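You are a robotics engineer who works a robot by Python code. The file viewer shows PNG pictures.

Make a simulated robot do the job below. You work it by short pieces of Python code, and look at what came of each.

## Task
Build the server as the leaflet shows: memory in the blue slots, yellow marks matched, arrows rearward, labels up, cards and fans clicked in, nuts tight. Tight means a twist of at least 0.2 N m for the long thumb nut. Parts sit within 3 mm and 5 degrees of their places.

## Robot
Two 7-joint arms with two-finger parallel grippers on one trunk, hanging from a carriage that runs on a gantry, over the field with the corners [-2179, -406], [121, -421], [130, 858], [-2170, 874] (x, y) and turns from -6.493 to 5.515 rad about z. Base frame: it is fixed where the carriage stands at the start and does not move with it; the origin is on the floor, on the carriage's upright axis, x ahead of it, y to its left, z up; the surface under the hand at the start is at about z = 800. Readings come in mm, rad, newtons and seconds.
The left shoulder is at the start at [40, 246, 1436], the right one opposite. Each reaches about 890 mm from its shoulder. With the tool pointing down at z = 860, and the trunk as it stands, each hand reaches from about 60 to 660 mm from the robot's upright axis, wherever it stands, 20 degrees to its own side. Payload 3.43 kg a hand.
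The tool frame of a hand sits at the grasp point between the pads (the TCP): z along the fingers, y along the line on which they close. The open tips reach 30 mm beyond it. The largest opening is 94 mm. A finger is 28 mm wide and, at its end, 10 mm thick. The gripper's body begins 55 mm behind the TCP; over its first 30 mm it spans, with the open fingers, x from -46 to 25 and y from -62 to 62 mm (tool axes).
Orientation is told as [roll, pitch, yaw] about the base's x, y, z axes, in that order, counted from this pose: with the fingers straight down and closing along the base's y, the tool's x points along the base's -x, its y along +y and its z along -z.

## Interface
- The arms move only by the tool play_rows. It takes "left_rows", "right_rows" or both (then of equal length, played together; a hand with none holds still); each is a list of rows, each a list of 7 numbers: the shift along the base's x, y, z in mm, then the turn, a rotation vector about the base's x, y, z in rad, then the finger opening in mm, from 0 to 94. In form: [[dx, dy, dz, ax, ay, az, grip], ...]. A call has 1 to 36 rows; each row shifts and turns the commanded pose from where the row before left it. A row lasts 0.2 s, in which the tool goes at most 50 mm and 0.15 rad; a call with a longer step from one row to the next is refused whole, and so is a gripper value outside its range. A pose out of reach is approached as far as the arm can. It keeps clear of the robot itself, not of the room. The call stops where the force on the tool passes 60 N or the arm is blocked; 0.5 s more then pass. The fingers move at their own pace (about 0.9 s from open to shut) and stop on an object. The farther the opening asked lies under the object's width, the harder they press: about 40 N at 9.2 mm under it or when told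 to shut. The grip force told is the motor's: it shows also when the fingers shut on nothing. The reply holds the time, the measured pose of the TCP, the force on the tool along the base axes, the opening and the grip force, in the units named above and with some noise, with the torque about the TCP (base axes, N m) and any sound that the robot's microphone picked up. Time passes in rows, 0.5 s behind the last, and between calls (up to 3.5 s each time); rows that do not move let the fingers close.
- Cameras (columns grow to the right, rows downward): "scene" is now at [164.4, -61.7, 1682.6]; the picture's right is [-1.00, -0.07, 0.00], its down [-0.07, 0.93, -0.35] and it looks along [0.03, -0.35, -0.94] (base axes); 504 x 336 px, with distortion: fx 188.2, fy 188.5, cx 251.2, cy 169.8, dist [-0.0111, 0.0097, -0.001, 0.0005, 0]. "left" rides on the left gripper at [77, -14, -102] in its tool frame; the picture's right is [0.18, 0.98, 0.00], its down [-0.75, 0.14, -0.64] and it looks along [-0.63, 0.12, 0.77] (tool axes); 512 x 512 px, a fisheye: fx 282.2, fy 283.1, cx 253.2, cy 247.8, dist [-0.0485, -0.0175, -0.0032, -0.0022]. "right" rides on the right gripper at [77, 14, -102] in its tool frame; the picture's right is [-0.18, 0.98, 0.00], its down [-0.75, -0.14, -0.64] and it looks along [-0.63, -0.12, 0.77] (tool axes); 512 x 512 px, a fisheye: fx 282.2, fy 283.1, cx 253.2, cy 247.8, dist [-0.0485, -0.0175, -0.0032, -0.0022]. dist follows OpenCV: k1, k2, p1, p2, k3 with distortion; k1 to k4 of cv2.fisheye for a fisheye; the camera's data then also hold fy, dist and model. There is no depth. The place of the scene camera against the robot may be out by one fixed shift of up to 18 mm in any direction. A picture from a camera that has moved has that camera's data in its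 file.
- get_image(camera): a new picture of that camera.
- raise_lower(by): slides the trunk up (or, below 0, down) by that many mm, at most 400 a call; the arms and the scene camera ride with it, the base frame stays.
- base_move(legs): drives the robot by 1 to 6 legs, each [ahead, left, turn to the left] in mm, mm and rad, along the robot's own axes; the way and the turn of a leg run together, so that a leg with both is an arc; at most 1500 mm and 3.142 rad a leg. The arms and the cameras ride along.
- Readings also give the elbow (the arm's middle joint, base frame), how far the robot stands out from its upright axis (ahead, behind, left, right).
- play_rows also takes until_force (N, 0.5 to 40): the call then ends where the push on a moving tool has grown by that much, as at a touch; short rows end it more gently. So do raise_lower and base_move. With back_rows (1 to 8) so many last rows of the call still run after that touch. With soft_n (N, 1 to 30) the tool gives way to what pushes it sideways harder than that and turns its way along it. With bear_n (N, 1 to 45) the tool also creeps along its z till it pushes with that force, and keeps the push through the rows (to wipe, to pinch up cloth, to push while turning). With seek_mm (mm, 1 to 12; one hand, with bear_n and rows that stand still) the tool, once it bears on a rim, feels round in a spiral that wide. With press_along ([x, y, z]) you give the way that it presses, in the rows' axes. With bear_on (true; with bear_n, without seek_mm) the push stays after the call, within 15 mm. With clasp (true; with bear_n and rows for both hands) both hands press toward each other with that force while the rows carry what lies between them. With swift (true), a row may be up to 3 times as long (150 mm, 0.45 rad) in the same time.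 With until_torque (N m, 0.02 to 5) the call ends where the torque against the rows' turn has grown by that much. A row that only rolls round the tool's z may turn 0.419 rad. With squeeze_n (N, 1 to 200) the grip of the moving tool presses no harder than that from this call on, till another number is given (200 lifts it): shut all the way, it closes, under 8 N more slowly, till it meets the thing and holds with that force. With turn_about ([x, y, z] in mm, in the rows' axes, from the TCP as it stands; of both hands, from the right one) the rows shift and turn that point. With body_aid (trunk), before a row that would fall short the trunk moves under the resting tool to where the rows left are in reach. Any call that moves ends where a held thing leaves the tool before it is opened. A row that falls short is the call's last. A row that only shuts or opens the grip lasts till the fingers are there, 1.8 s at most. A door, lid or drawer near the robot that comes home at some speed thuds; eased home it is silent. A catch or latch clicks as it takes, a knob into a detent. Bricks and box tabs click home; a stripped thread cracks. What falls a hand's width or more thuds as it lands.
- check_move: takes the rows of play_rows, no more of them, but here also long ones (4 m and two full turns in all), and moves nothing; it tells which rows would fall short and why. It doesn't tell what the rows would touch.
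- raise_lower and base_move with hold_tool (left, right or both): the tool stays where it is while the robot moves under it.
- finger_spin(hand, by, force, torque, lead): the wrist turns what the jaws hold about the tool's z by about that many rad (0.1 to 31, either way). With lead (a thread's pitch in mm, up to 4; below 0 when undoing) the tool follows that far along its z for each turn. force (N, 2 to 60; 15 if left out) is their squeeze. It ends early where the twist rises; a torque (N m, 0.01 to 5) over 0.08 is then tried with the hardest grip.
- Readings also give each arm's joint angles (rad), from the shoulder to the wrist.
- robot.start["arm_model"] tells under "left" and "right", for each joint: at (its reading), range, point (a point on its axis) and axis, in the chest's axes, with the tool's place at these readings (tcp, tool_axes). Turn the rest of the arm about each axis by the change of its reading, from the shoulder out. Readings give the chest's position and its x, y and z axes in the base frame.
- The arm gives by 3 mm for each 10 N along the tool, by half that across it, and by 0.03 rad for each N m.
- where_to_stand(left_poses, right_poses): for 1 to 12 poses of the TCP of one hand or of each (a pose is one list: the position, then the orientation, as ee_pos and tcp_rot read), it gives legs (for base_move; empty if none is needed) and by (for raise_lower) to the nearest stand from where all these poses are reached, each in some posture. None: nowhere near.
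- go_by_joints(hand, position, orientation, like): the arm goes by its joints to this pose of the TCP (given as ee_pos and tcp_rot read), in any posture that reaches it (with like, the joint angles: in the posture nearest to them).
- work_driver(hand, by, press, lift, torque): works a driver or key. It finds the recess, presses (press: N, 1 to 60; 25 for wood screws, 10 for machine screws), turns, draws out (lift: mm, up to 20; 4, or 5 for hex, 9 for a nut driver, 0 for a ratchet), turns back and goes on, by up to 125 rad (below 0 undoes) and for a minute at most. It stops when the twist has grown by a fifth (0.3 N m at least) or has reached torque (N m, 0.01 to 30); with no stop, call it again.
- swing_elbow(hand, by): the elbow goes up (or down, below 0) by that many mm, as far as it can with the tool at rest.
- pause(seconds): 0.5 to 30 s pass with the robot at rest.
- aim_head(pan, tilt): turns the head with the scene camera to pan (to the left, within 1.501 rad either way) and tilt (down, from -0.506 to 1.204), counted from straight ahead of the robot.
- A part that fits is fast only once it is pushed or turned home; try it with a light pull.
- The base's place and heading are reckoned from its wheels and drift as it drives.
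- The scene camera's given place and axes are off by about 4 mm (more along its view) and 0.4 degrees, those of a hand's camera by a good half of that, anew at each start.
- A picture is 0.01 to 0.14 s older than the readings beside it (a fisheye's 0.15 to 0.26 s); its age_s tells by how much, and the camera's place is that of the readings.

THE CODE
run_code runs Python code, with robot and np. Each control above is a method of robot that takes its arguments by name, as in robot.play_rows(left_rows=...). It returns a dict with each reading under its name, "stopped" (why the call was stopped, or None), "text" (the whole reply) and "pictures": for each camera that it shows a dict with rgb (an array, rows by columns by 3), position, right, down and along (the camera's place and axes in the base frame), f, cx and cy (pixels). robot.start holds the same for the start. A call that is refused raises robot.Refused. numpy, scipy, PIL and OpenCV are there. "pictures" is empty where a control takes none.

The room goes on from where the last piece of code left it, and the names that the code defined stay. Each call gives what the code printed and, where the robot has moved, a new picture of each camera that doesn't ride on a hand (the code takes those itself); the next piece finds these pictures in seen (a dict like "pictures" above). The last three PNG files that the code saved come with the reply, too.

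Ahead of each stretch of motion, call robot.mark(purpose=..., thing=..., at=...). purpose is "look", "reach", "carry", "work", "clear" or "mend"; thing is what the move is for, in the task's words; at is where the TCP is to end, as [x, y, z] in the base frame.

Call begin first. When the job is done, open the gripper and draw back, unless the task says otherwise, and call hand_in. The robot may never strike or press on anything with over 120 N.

Request:
begin()

```text
The code runs in /workdir/runs/start0.
clock: 0.0
left_ee_pos: [462.4, -30.3, 1071.3]
left_tcp_rot: [0.002, 0.0, -0.001]
left_wrist_force: [-0.3, 0.0, 0.5]
left_wrist_torque: [0.02, -0.01, -0.05]
left_grip_width: 93.9
left_gripper_force: 0.0
left_joint angles: [0.382, -0.173, -0.627, 1.592, 0.213, -2.011, 0.449]
left_elbow: [185.5, 169.6, 1140.5]
right_ee_pos: [270.2, -376.8, 1092.0]
right_tcp_rot: [-0.003, -0.001, 0.0]
right_wrist_force: [-0.4, 0.0, 0.8]
right_wrist_torque: [-0.02, 0.02, 0.01]
right_grip_width: 93.9
right_gripper_force: 0.0
right_joint angles: [0.22, 1.475, -0.48, 2.381, -1.459, -0.253, 2.4]
right_elbow: [77.7, -582.2, 1392.8]
trunk travel left (down, up): [-589.0, 192.0]
robot x, y, heading: [2.7, 0.2, 0.001]
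stands out: [514.0, 94.0, 313.0, 656.0]
chest position: [0.3, 0.0, 1435.6]
chest axes: [[1.0, 0.0, 0.0], [0.0, 1.0, 0.0], [0.0, 0.0, 1.0]]
head pan, tilt: [-1.499, 1.211]
at 0 s; pictures: scene
```

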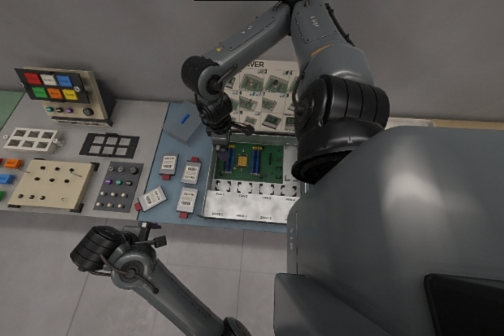

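```python
from PIL import Image
import cv2, json
print(robot.start.keys())
print(robot.start['text'])
print(robot.start['arm_model'])
def save(p, name, scale=2, crop=None):
    im = Image.fromarray(p['rgb'])
    if crop: im = im.crop(crop)
    im = im.resize((int(im.width*scale), int(im.height*scale)), Image.LANCZOS)
    im.save(name)
for c in ['scene','left','right']:
    r = robot.get_image(camera=c)
    p = r['pictures'][c]
    print(c, {k:v for k,v in p.items() if k!='rgb'})
    save(p, c+'.png', 3 if c=='scene' else 2)
```

```text
dict_keys(['stopped', 'text', 'clock', 'left_ee_pos', 'left_tcp_rot', 'left_wrist_force', 'left_wrist_torque', 'left_grip_width', 'left_gripper_force', 'left_joint angles', 'left_elbow', 'right_ee_pos', 'right_tcp_rot', 'right_wrist_force', 'right_wrist_torque', 'right_grip_width', 'right_gripper_force', 'right_joint angles', 'right_elbow', 'trunk travel left (down, up)', 'robot x, y, heading', 'stands out', 'chest position', 'chest axes', 'head pan, tilt', 'pictures', 'arm_model'])
clock: 0.0
left_ee_pos: [462.4, -30.3, 1071.3]
left_tcp_rot: [0.002, 0.0, -0.001]
left_wrist_force: [-0.3, 0.0, 0.5]
left_wrist_torque: [0.02, -0.01, -0.05]
left_grip_width: 93.9
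left_gripper_force: 0.0
left_joint angles: [0.382, -0.173, -0.627, 1.592, 0.213, -2.011, 0.449]
left_elbow: [185.5, 169.6, 1140.5]
right_ee_pos: [270.2, -376.8, 1092.0]
right_tcp_rot: [-0.003, -0.001, 0.0]
right_wrist_force: [-0.4, 0.0, 0.8]
right_wrist_torque: [-0.02, 0.02, 0.01]
right_grip_width: 93.9
right_gripper_force: 0.0
right_joint angles: [0.22, 1.475, -0.48, 2.381, -1.459, -0.253, 2.4]
right_elbow: [77.7, -582.2, 1392.8]
trunk travel left (down, up): [-589.0, 192.0]
robot x, y, heading: [2.7, 0.2, 0.001]
stands out: [514.0, 94.0, 313.0, 656.0]
chest position: [0.3, 0.0, 1435.6]
chest axes: [[1.0, 0.0, 0.0], [0.0, 1.0, 0.0], [0.0, 0.0, 1.0]]
head pan, tilt: [-1.499, 1.211]
{'left': {'at': [0.38293, -0.17296, -0.62692, 1.59226, 0.2131, -2.0101, 0.44855], 'range': [[-1.15192, 2.96706], [-0.40143, 2.56563], [-2.56563, 2.56563], [0.03491, 2.51327], [-1.46608, 1.46608], [-2.00713, 2.00713], [-3.00197, 3.00197]], 'point': [[40.0, 173.2, 0.0], [40.0, 246.2, 0.0], [77.4, 228.7, -92.8], [187.0, 169.8, -297.2], [398.6, 1.5, -207.8], [462.4, -29.2, -174.5], [462.4, -29.2, -229.5]], 'axis': [[0.0, -1.0, 0.0], [0.9276, 0.0, 0.3737], [-0.3681, 0.1722, 0.9137], [-0.5963, -0.7977, -0.0899], [-0.3833, 0.1845, 0.905], [-0.4336, -0.9011, 0.0001], [-0.0001, 0.0001, 1.0]], 'slides': [False, False, False, False, False, False, False], 'tcp': [462.4, -29.2, -364.5], 'tool_axes': [[-1.0, -0.0001, -0.0001], [-0.0001, 1.0, -0.0001], [0.0001, -0.0001, -1.0]]}, 'right': {'at': [0.21974, 1.47498, -0.47979, 2.38098, -1.45997, -0.25255, 2.4], 'range': [[-1.15192, 2.96706], [-0.40143, 2.56563], [-2.56563, 2.56563], [0.03491, 2.51327], [-1.46608, 1.46608], [-2.00713, 2.00713], [-3.00197, 3.00197]], 'point': [[40.0, -173.2, 0.0], [40.0, -246.2, 0.0], [42.1, -347.4, -9.5], [77.3, -582.0, -39.6], [283.8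, -389.8, -78.0], [269.4, -376.7, -153.7], [269.4, -376.8, -208.7]], 'axis': [[0.0, -1.0, 0.0], [-0.976, 0.0, -0.2179], [0.0209, -0.9954, -0.0934], [0.2581, -0.0849, 0.9624], [0.7141, -0.6542, -0.2492], [0.6753, 0.7375, -0.0011], [-0.0003, -0.0013, -1.0]], 'slides': [False, False, False, False, False, False, False], 'tcp': [269.3, -376.9, -343.7], 'tool_axes': [[-1.0, -0.0002, 0.0003], [-0.0002, 1.0, -0.0013], [-0.0003, -0.0013, -1.0]]}}
scene {'position': array([ 164.4,  -61.7, 1682.6]), 'right': array([-0.9975, -0.0714,  0.    ]), 'down': array([-0.0668,  0.9335, -0.3524]), 'along': array([ 0.0251, -0.3515, -0.9358]), 'f': 188.2, 'cx': 251.2, 'cy': 169.8, 'fy': 188.5, 'dist': array([-0.0111,  0.0097, -0.001 ,  0.0005,  0.    ]), 'model': 'radial', 'age_s': 0.038}
left {'position': array([ 386.8,  -42.9, 1173.6]), 'right': array([-1.829e-01,  9.831e-01,  4.000e-04]), 'down': array([0.7538, 0.14  , 0.6421]), 'along': array([ 0.6311,  0.1177, -0.7667]), 'f': 282.2, 'cx': 253.2, 'cy': 247.8, 'fy': 283.1, 'dist': array([-0.0485, -0.0175, -0.0032, -0.0022]), 'model': 'fisheye', 'age_s': 0.188}
right {'position': array([ 191.3, -361.9, 1194.2]), 'right': array([ 0.1835,  0.983 , -0.0026]), 'down': array([ 0.7546, -0.1391,  0.6413]), 'along': array([ 0.6301, -0.1196, -0.7673]), 'f': 282.2, 'cx': 253.2, 'cy': 247.8, 'fy': 283.1, 'dist': array([-0.0485, -0.0175, -0.0032, -0.0022]), 'model': 'fisheye', 'age_s': 0.218}
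at 0 s; pictures: scene.png, left.png, right.png
```

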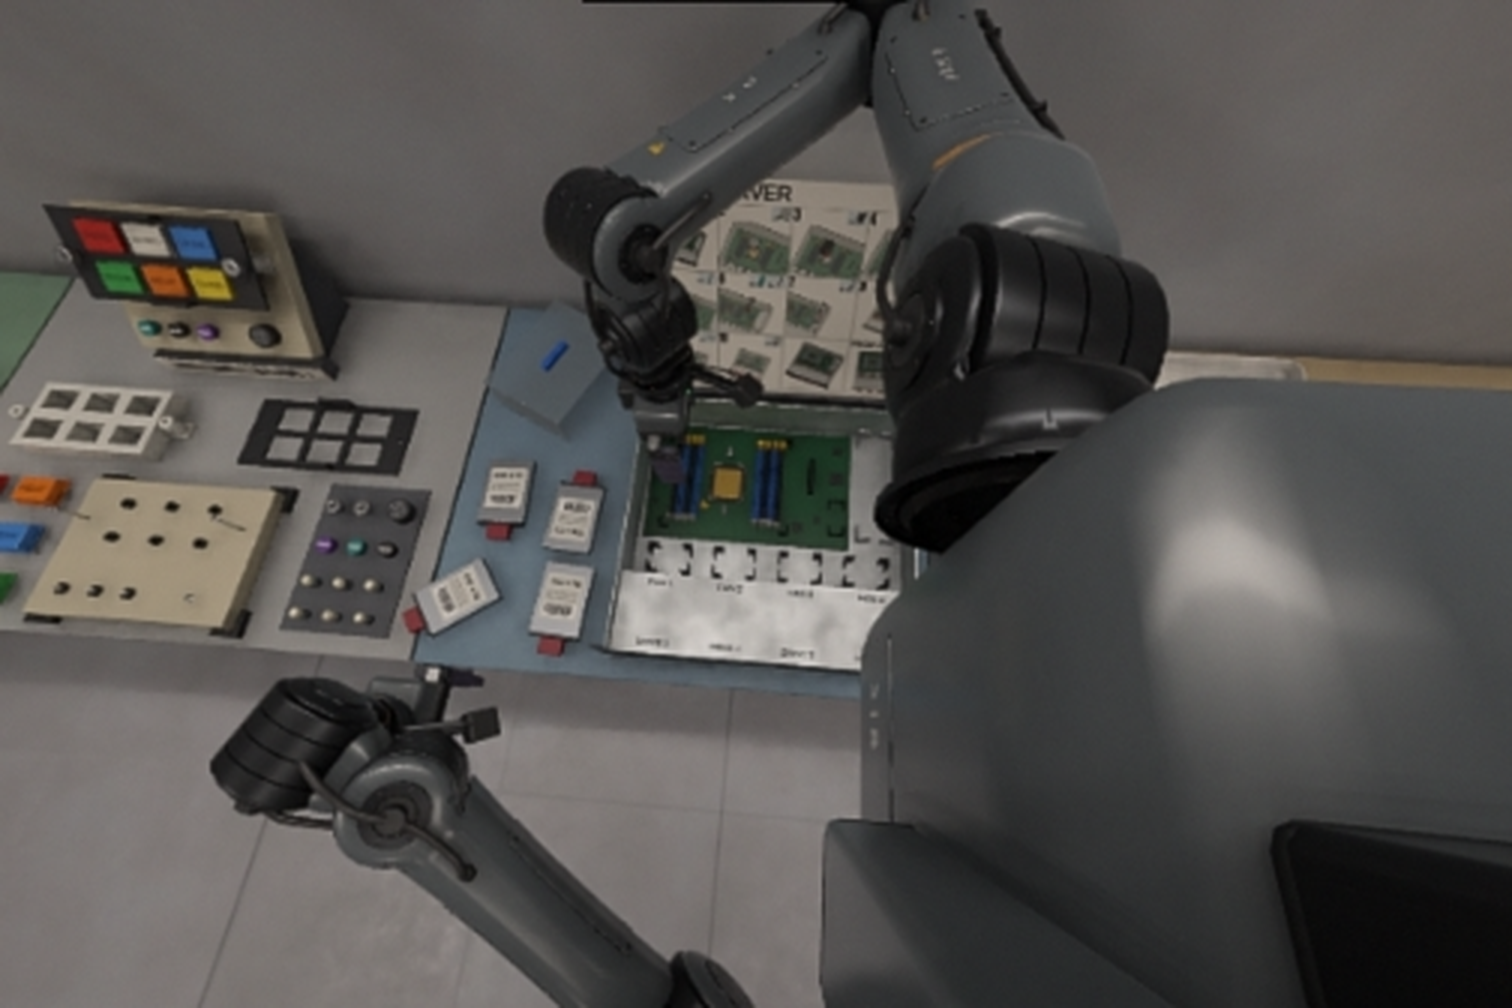

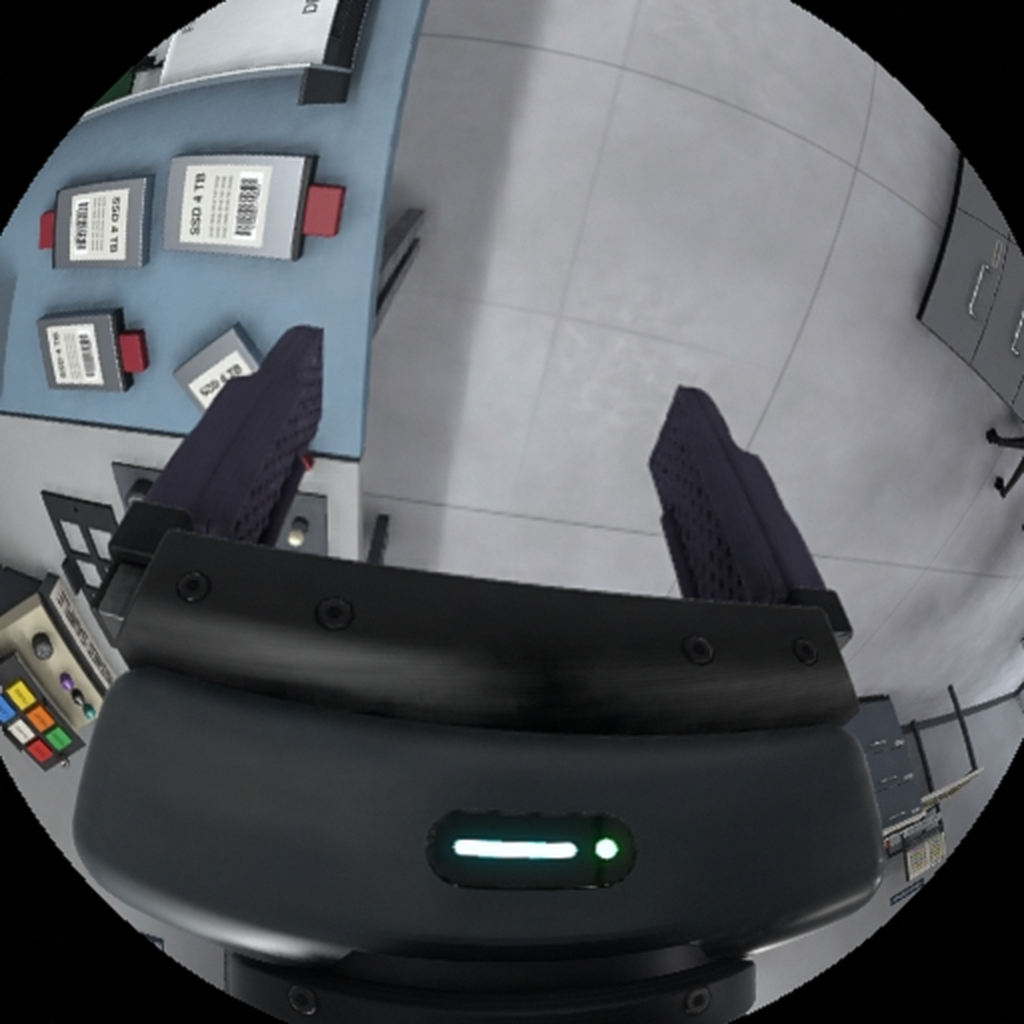

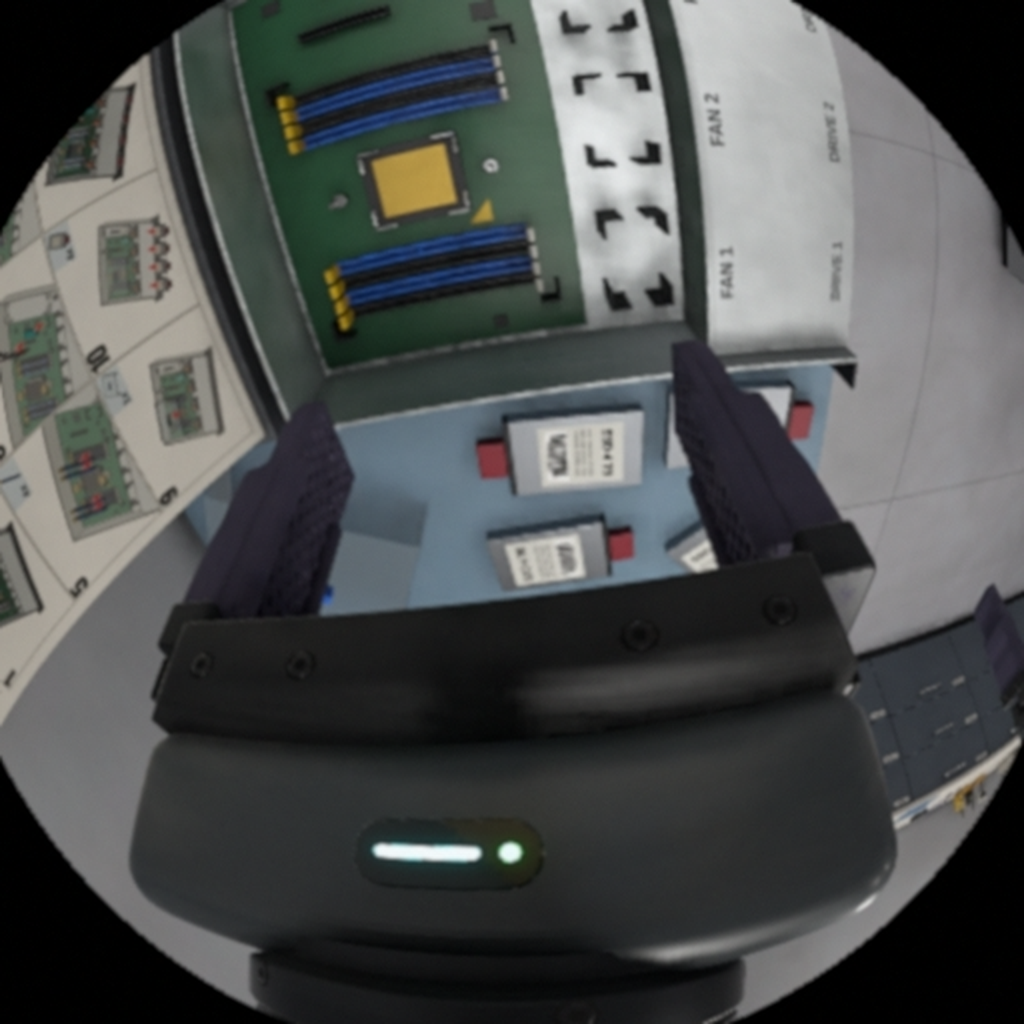

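```python
from scipy.spatial.transform import Rotation as Rot
from PIL import ImageDraw
np.set_printoptions(precision=3, suppress=True, linewidth=150)
def camR(p): return np.stack([p['right'],p['down'],p['along']],1)
def proj(p, X):
    X=np.atleast_2d(np.asarray(X,float))
    c=(X-p['position'])@camR(p)
    d=p['dist']
    if p['model']=='fisheye':
        r=np.hypot(c[:,0],c[:,1]); th=np.arctan2(r,c[:,2])
        td=th*(1+d[0]*th**2+d[1]*th**4+d[2]*th**6+d[3]*th**8)
        s=td/np.maximum(r,1e-9)
        u=p['f']*c[:,0]*s+p['cx']; v=p['fy']*c[:,1]*s+p['cy']
        bad=th>1.35
    else:
        x=c[:,0]/c[:,2]; y=c[:,1]/c[:,2]; r2=x*x+y*y
        k=1+d[0]*r2+d[1]*r2**2+d[4]*r2**3
        xd=x*k+2*d[2]*x*y+d[3]*(r2+2*x*x); yd=y*k+d[2]*(r2+2*y*y)+2*d[3]*x*y
        u=p['f']*xd+p['cx']; v=p['fy']*yd+p['cy']; bad=c[:,2]<=0
    u=np.where(bad,-1e4,u); v=np.where(bad,-1e4,v)
    return np.stack([u,v],1)
def ray(p,u,v):
    K=np.array([[p['f'],0,p['cx']],[0,p['fy'],p['cy']],[0,0,1.]])
    if p['model']=='fisheye':
        d=p['dist']; x=(u-p['cx'])/p['f']; y=(v-p['cy'])/p['fy']; td=np.hypot(x,y); th=td
        for _ in range(30):
            f=th*(1+d[0]*th**2+d[1]*th**4+d[2]*th**6+d[3]*th**8)-td
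            g=1+3*d[0]*th**2+5*d[1]*th**4+7*d[2]*th**6+9*d[3]*th**8
            th-=f/g
        c=np.array([np.sin(th)*x/max(td,1e-9),np.sin(th)*y/max(td,1e-9),np.cos(th)])
    else:
        q=cv2.undistortPoints(np.array([[[u,v]]],float),K,np.asarray(p['dist'],float))[0,0]
        c=np.array([q[0],q[1],1.]); c/=np.linalg.norm(c)
    w=camR(p)@c
    return w/np.linalg.norm(w)
def onz(p,u,v,z):
    r=ray(p,u,v); t=(z-p['position'][2])/r[2]; return p['position']+t*r
def tri(obs):
    A=np.zeros((3,3)); b=np.zeros(3)
    for p,u,v in obs:
        r=ray(p,u,v); M=np.eye(3)-np.outer(r,r); A+=M; b+=M@p['position']
    X=np.linalg.solve(A,b)
    res=[np.linalg.norm((np.eye(3)-np.outer(ray(p,u,v),ray(p,u,v)))@(X-p['position'])) for p,u,v in obs]
    return X,np.array(res)
def plane_view(p,O,ex,ey,w,h,s):
    # O top-left, ex right, ey down (unit vectors), w,h in mm, s px/mm
    W=int(w*s);H=int(h*s)
    jj,ii=np.meshgrid((np.arange(W)+.5)/s,(np.arange(H)+.5)/s)
    X=np.asarray(O,float)+jj.reshape(-1,1)*np.asarray(ex,float)+ii.reshape(-1,1)*np.asarray(ey,float)
    uv=proj(p,X).astype(np.float32)
    return cv2.remap(p['rgb'],uv[:,0].reshape(H,W),uv[:,1].reshape(H,W),cv2.INTER_CUBIC)
def ortho(p,x0,x1,y0,y1,z,s,name=None,grid=50,gain=1.0):
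    # view as the robot facing -y sees it: right = -x, up = -y
    im=plane_view(p,[x1,y0,z],[-1,0,0],[0,1,0],x1-x0,y1-y0,s)
    if gain!=1: im=np.clip(255*(im/255.)**(1/gain),0,255).astype(np.uint8)
    I=Image.fromarray(im); D=ImageDraw.Draw(I,'RGBA')
    if grid:
        for x in np.arange(np.ceil(x0/grid)*grid,x1+.1,grid):
            u=(x1-x)*s; D.line([u,0,u,I.height],fill=(255,255,0,60)); D.text((u+2,2),str(int(x)),fill=(255,255,0,255))
        for y in np.arange(np.ceil(y0/grid)*grid,y1+.1,grid):
            v=(y-y0)*s; D.line([0,v,I.width,v],fill=(255,255,0,60)); D.text((2,v+2),str(int(y)),fill=(255,255,0,255))
    if name: I.save(name)
    return I
def pic(c): return robot.get_image(camera=c)['pictures'][c]
S0=pic('scene'); L0=pic('left'); R0=pic('right')
ortho(S0,-300,700,-800,0,800,1.4,'a.png',100)
ortho(R0,-100,600,-700,-50,800,1.8,'b.png',50)
print(tri([(S0,727/3,485/3),(R0,414/2,182/2)]))
print(tri([(S0,586/3,478/3),(R0,492/2,458/2),(L0,46/2,230/2)]))
print(tri([(S0,551/3,646/3),(R0,800/2,420/2),(L0,324/2,210/2)]))
```

```text
(array([ 232.928, -435.459,  795.84 ]), array([3.691, 3.691]))
(array([ 467.136, -425.718,  812.997]), array([6.001, 4.174, 2.896]))
(array([ 471.614, -148.201,  810.343]), array([6.799, 2.898, 4.257]))
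at 0 s; pictures: a.png, b.png
```

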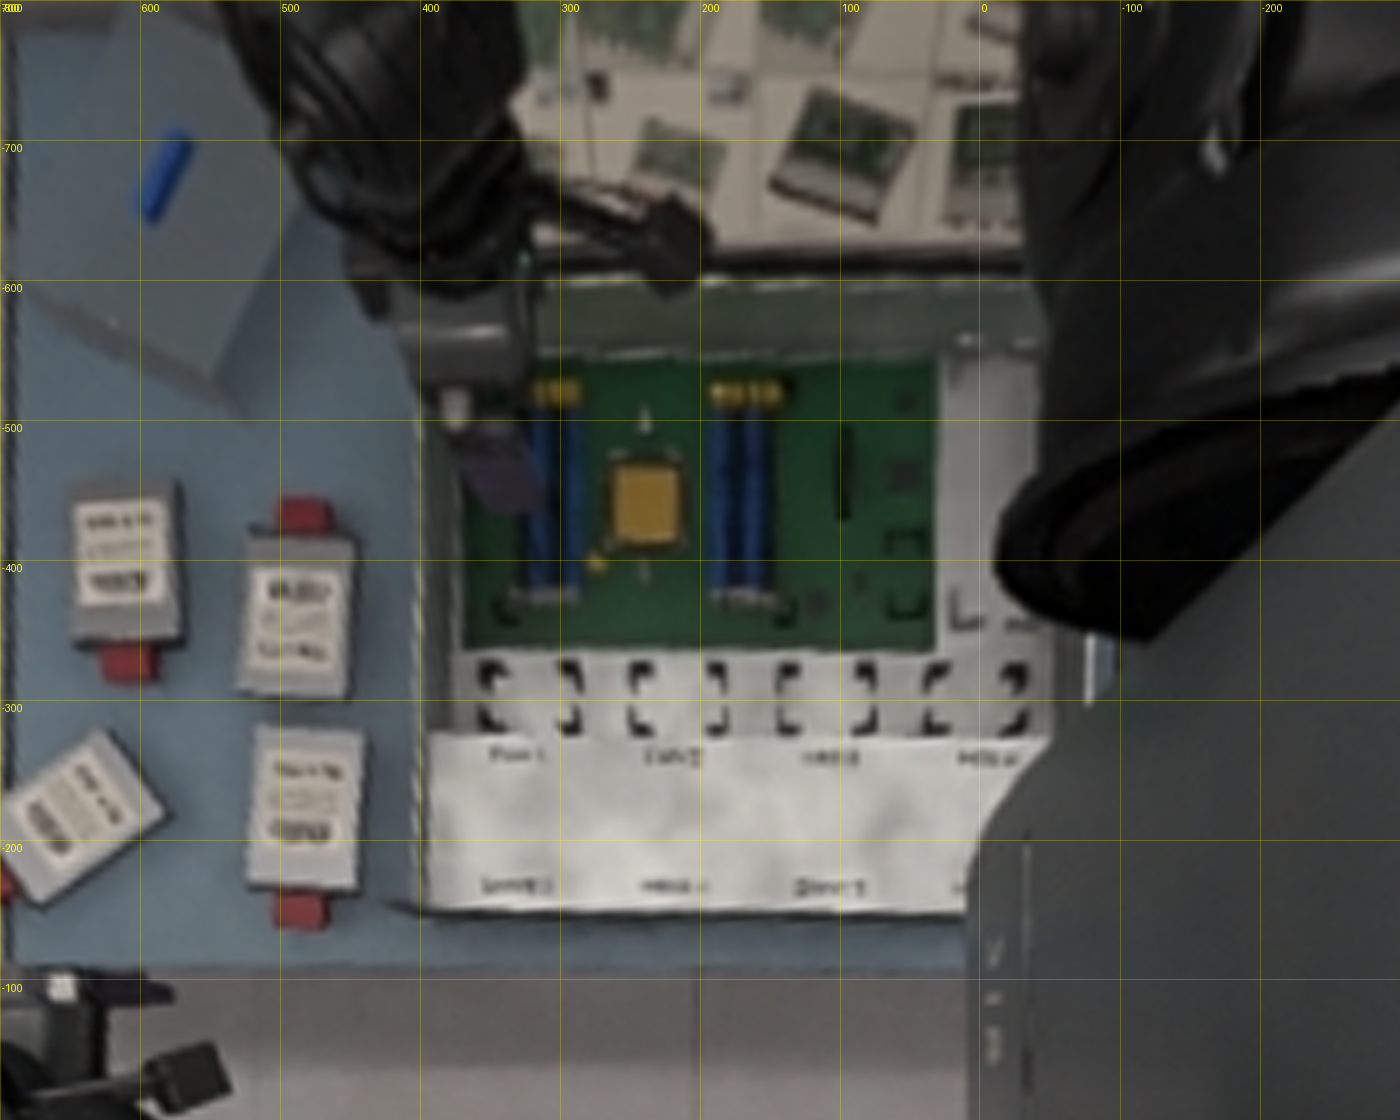

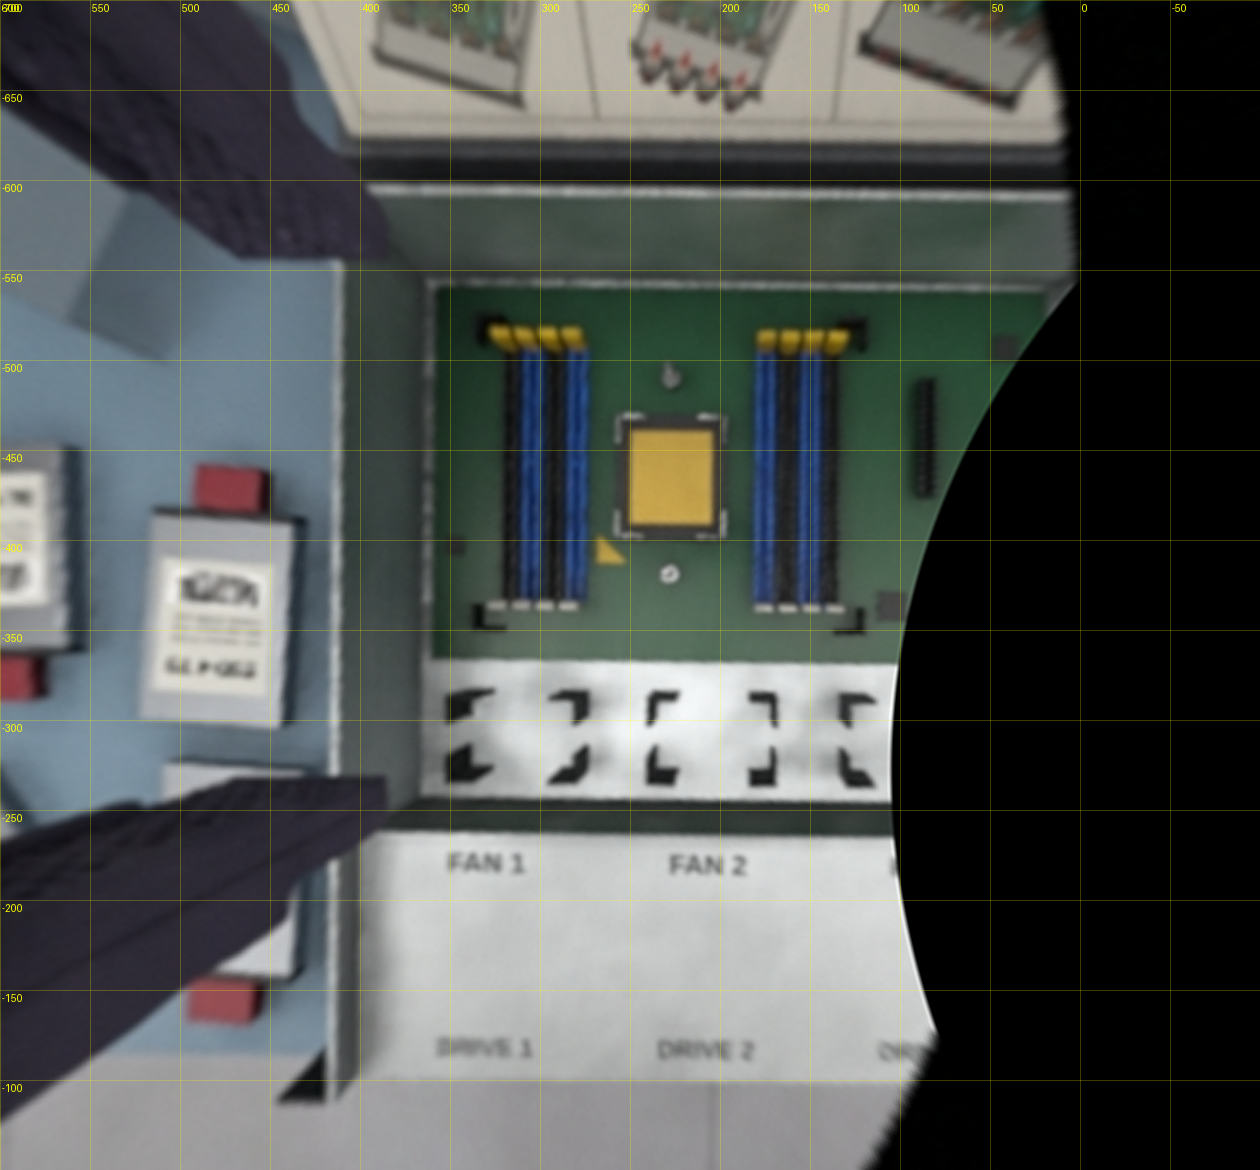

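```python
def avgpic(c,n=6):
    ps=[pic(c) for _ in range(n)]
    p=dict(ps[-1]); p['rgb']=np.clip(np.mean([q['rgb'].astype(float) for q in ps],0)+.5,0,255).astype(np.uint8)
    for k in ['position','right','down','along']: p[k]=np.mean([q[k] for q in ps],0)
    return p
R0=avgpic('right'); S0=avgpic('scene')
print(robot.get_image(camera='scene')['text'])
print(tri([(S0,815/3,365/3),(R0,92/2,135/2)]))
print(tri([(S0,750/3,362/3),(R0,120/2,262/2)]))
print(tri([(S0,700/3,312/3),(R0,30/2,355/2)]))
for y in (-600,-650,-700,-750):
    r=ray(S0,800/3,181/3); t=(y-S0['position'][1])/r[1]; print(S0['position']+t*r)
save(R0,'a.png',4,(0,20,180,380))
save(S0,'b.png',8,(200,50,320,150))
```

```text
taken
(array([ 104.237, -589.392,  930.708]), array([3.193, 3.193]))
(array([ 202.161, -582.993,  939.504]), array([5.495, 5.495]))
(array([ 240.122, -567.947, 1053.202]), array([35.252, 35.252]))
[ 153.635 -600.    1245.355]
[ 152.635 -650.    1204.742]
[ 151.635 -700.    1164.128]
[ 150.635 -750.    1123.515]
at 0 s; pictures: a.png, b.png
```

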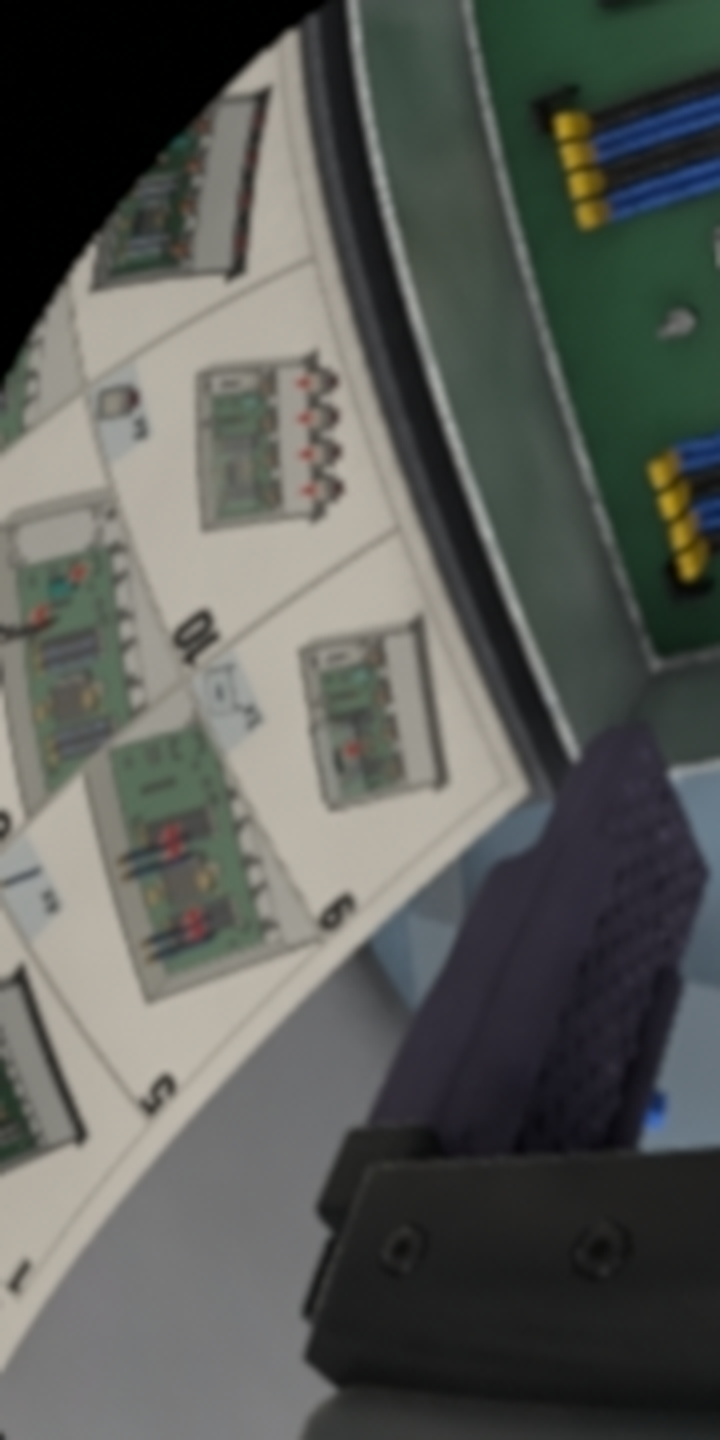

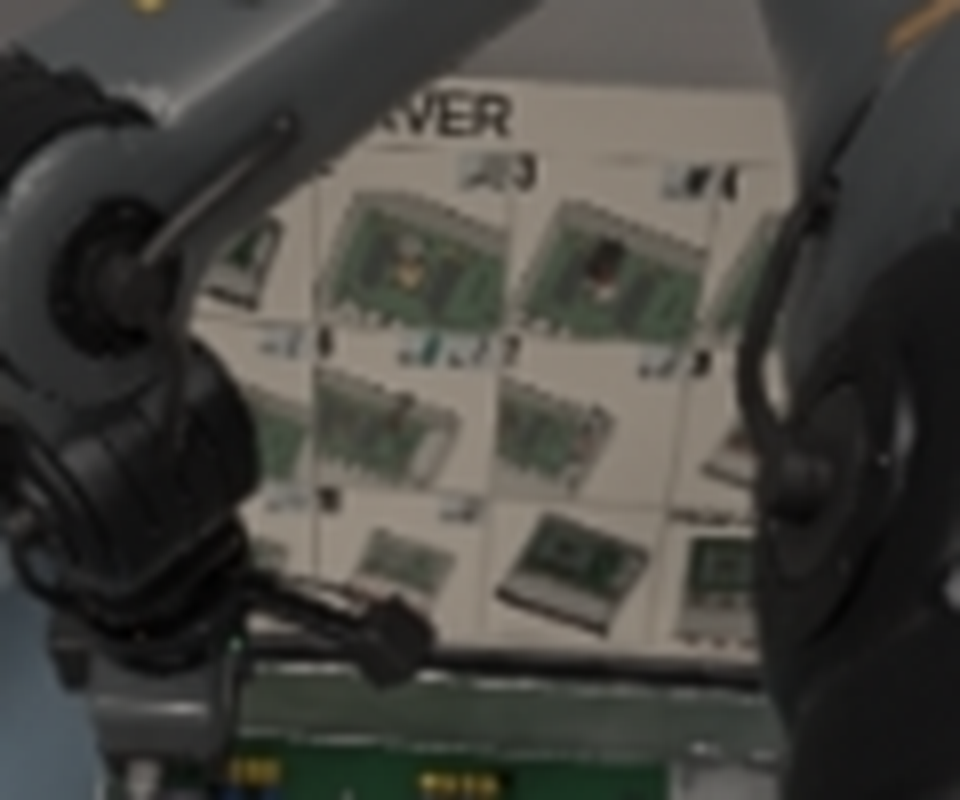

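```python
def show(r):
    print(r['text'])
robot.mark(purpose='reach', thing='the server (stand facing it)', at=[80,-432,1071])
r=robot.base_move(legs=[[60,108,-np.pi/2]])
show(r)
robot.mark(purpose='look', thing='the server, its parts and the leaflet', at=list(r['left_ee_pos']))
r=robot.aim_head(pan=0.0, tilt=1.15)
S1=avgpic('scene'); L1=avgpic('left'); R1=avgpic('right')
save(S1,'s.png',3); save(L1,'l.png',2); save(R1,'r.png',2)
print({k:v for k,v in S1.items() if k!='rgb'})
```

```text
clock: 4.4
left_ee_pos: [75.8, -431.6, 1071.3]
left_tcp_rot: [0.001, 0.0, -1.575]
left_wrist_force: [0.4, 0.8, -0.7]
left_wrist_torque: [0.02, -0.04, 0.0]
left_grip_width: 93.9
left_gripper_force: 0.1
left_joint angles: [0.384, -0.173, -0.627, 1.592, 0.213, -2.011, 0.449]
left_elbow: [276.5, -156.5, 1136.8]
right_ee_pos: [-271.7, -238.2, 1092.4]
right_tcp_rot: [-0.002, -0.001, -1.574]
right_wrist_force: [-0.7, 0.2, 0.3]
right_wrist_torque: [-0.04, 0.0, -0.01]
right_grip_width: 93.9
right_gripper_force: 0.0
right_joint angles: [0.22, 1.475, -0.48, 2.381, -1.459, -0.253, 2.4]
right_elbow: [-473.7, -46.3, 1395.4]
trunk travel left (down, up): [-589.0, 192.0]
robot x, y, heading: [105.1, 28.1, -1.569]
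stands out: [514.0, 94.0, 313.0, 656.0]
chest position: [106.2, 29.3, 1436.0]
chest axes: [[-0.0034, -1.0, 0.0], [1.0, -0.0034, 0.0001], [-0.0001, 0.0, 1.0]]
head pan, tilt: [-1.499, 1.211]
{'position': array([ 105.5, -197.9, 1686.5]), 'right': array([-1.   ,  0.004,  0.   ]), 'down': array([ 0.004,  0.913, -0.409]), 'along': array([-0.002, -0.409, -0.913]), 'f': 188.2, 'cx': 251.2, 'cy': 169.8, 'fy': 188.5, 'dist': array([-0.011,  0.01 , -0.001,  0.001,  0.   ]), 'model': 'radial', 'age_s': 0.042}
at 6 s; pictures: scene, s.png, l.png, r.png
```

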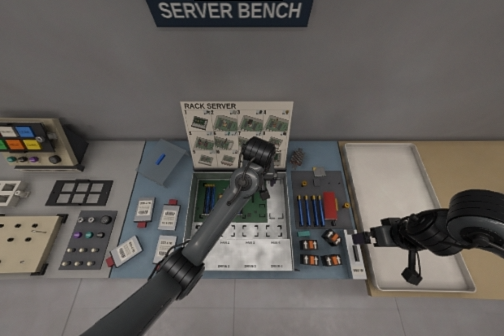

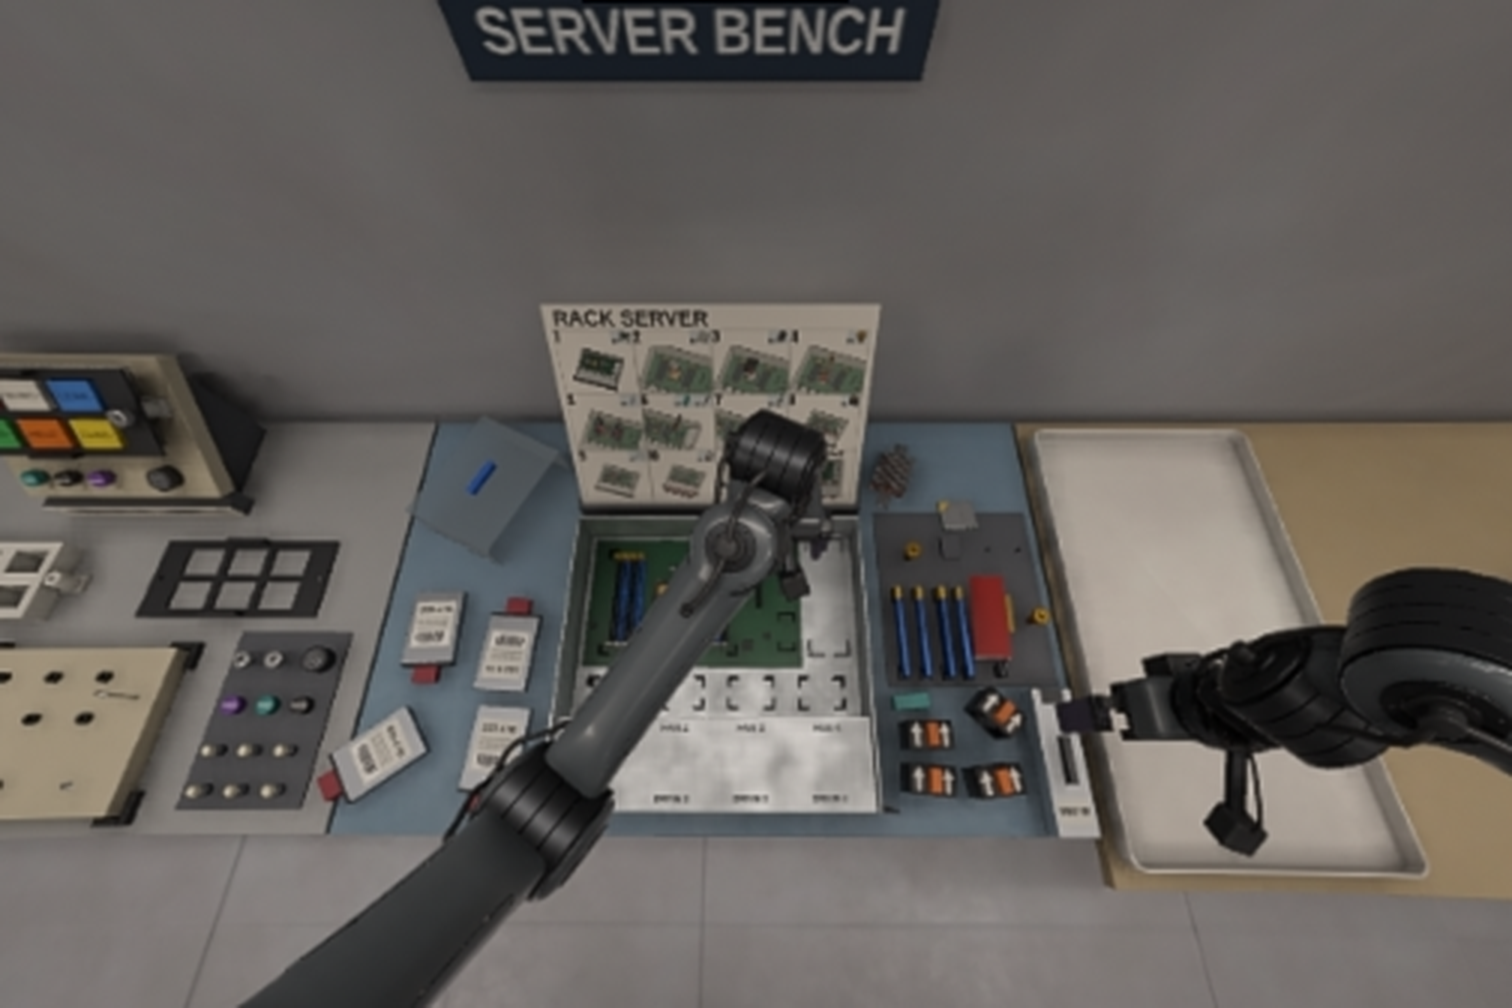

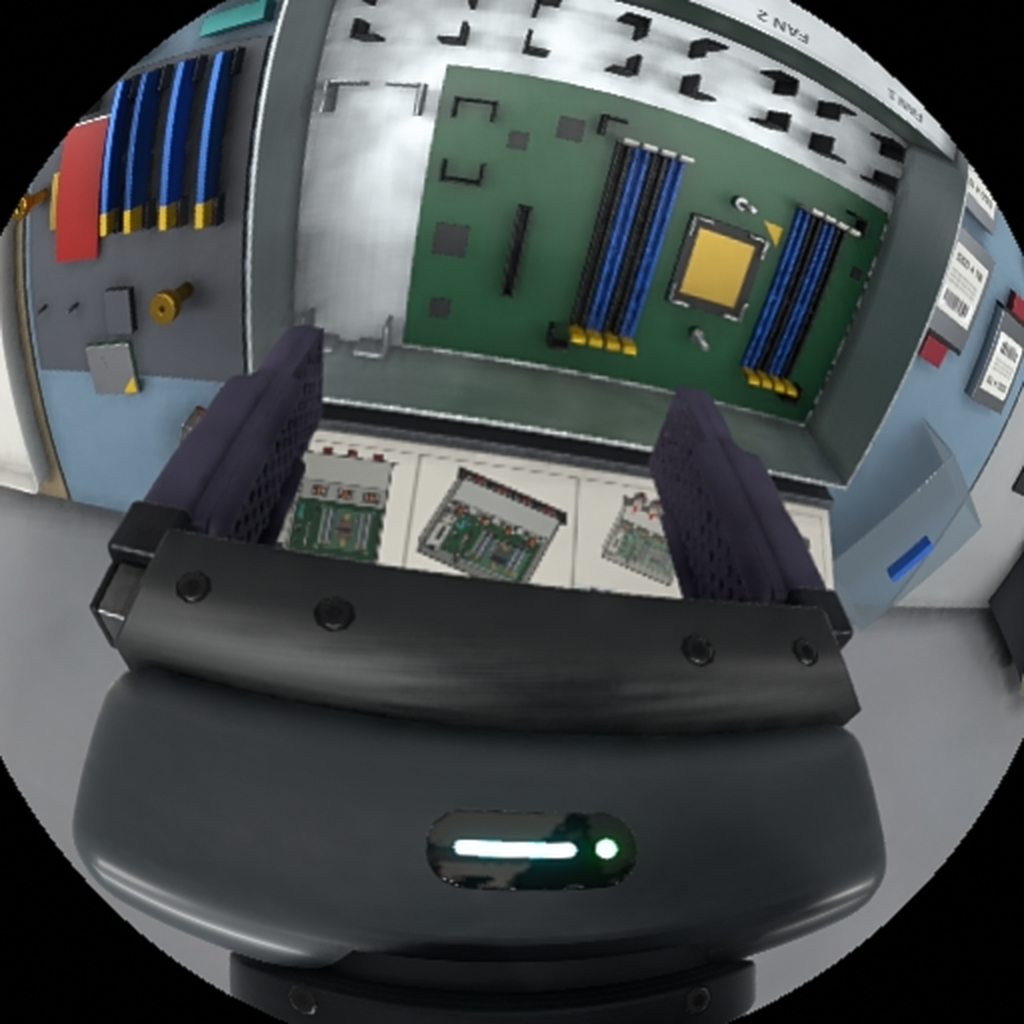

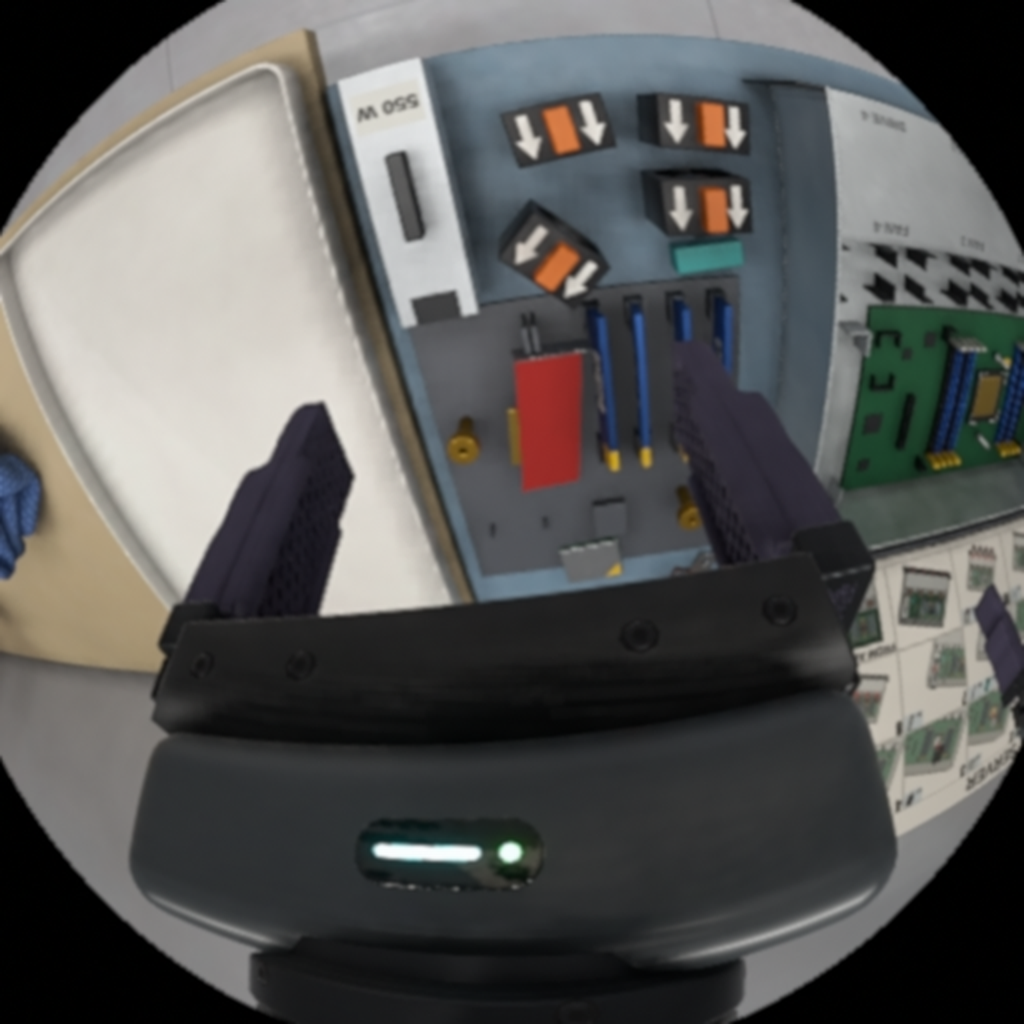

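```python
BL,res=tri([(S1,582/3,505/3),(R0,132,217.5),(L1,829/2,505/2)]); print(BL,res)
# top corners: same x as the bottom-left corner
r_=ray(S1,541/3,304/3); t=(BL[0]-S1['position'][0])/r_[0]; TL=S1['position']+t*r_; print(TL)
print(onz(S1,881/3,304/3,TL[2]), onz(S1,856/3,503/3,BL[2]))
print([pic('left')['position'] for _ in range(3)])
print(robot.get_image(camera='left').keys())
ortho(S1,-450,720,-800,-50,800,1.3,'a.png',100)
ortho(R1,-450,0,-720,-80,800,2.2,'b.png',50)
```

```text
[ 373.6   -573.605  868.406] [4.034 7.65  4.958]
[ 373.6   -729.492 1139.384]
[ -58.335 -727.35  1139.384] [ -59.492 -574.822  868.406]
[array([  63.5, -355.2, 1174.3]), array([  63.5, -355.2, 1174.3]), array([  63.5, -355.2, 1174.3])]
dict_keys(['stopped', 'text', 'taken', 'pictures'])
at 6 s; pictures: a.png, b.png
```

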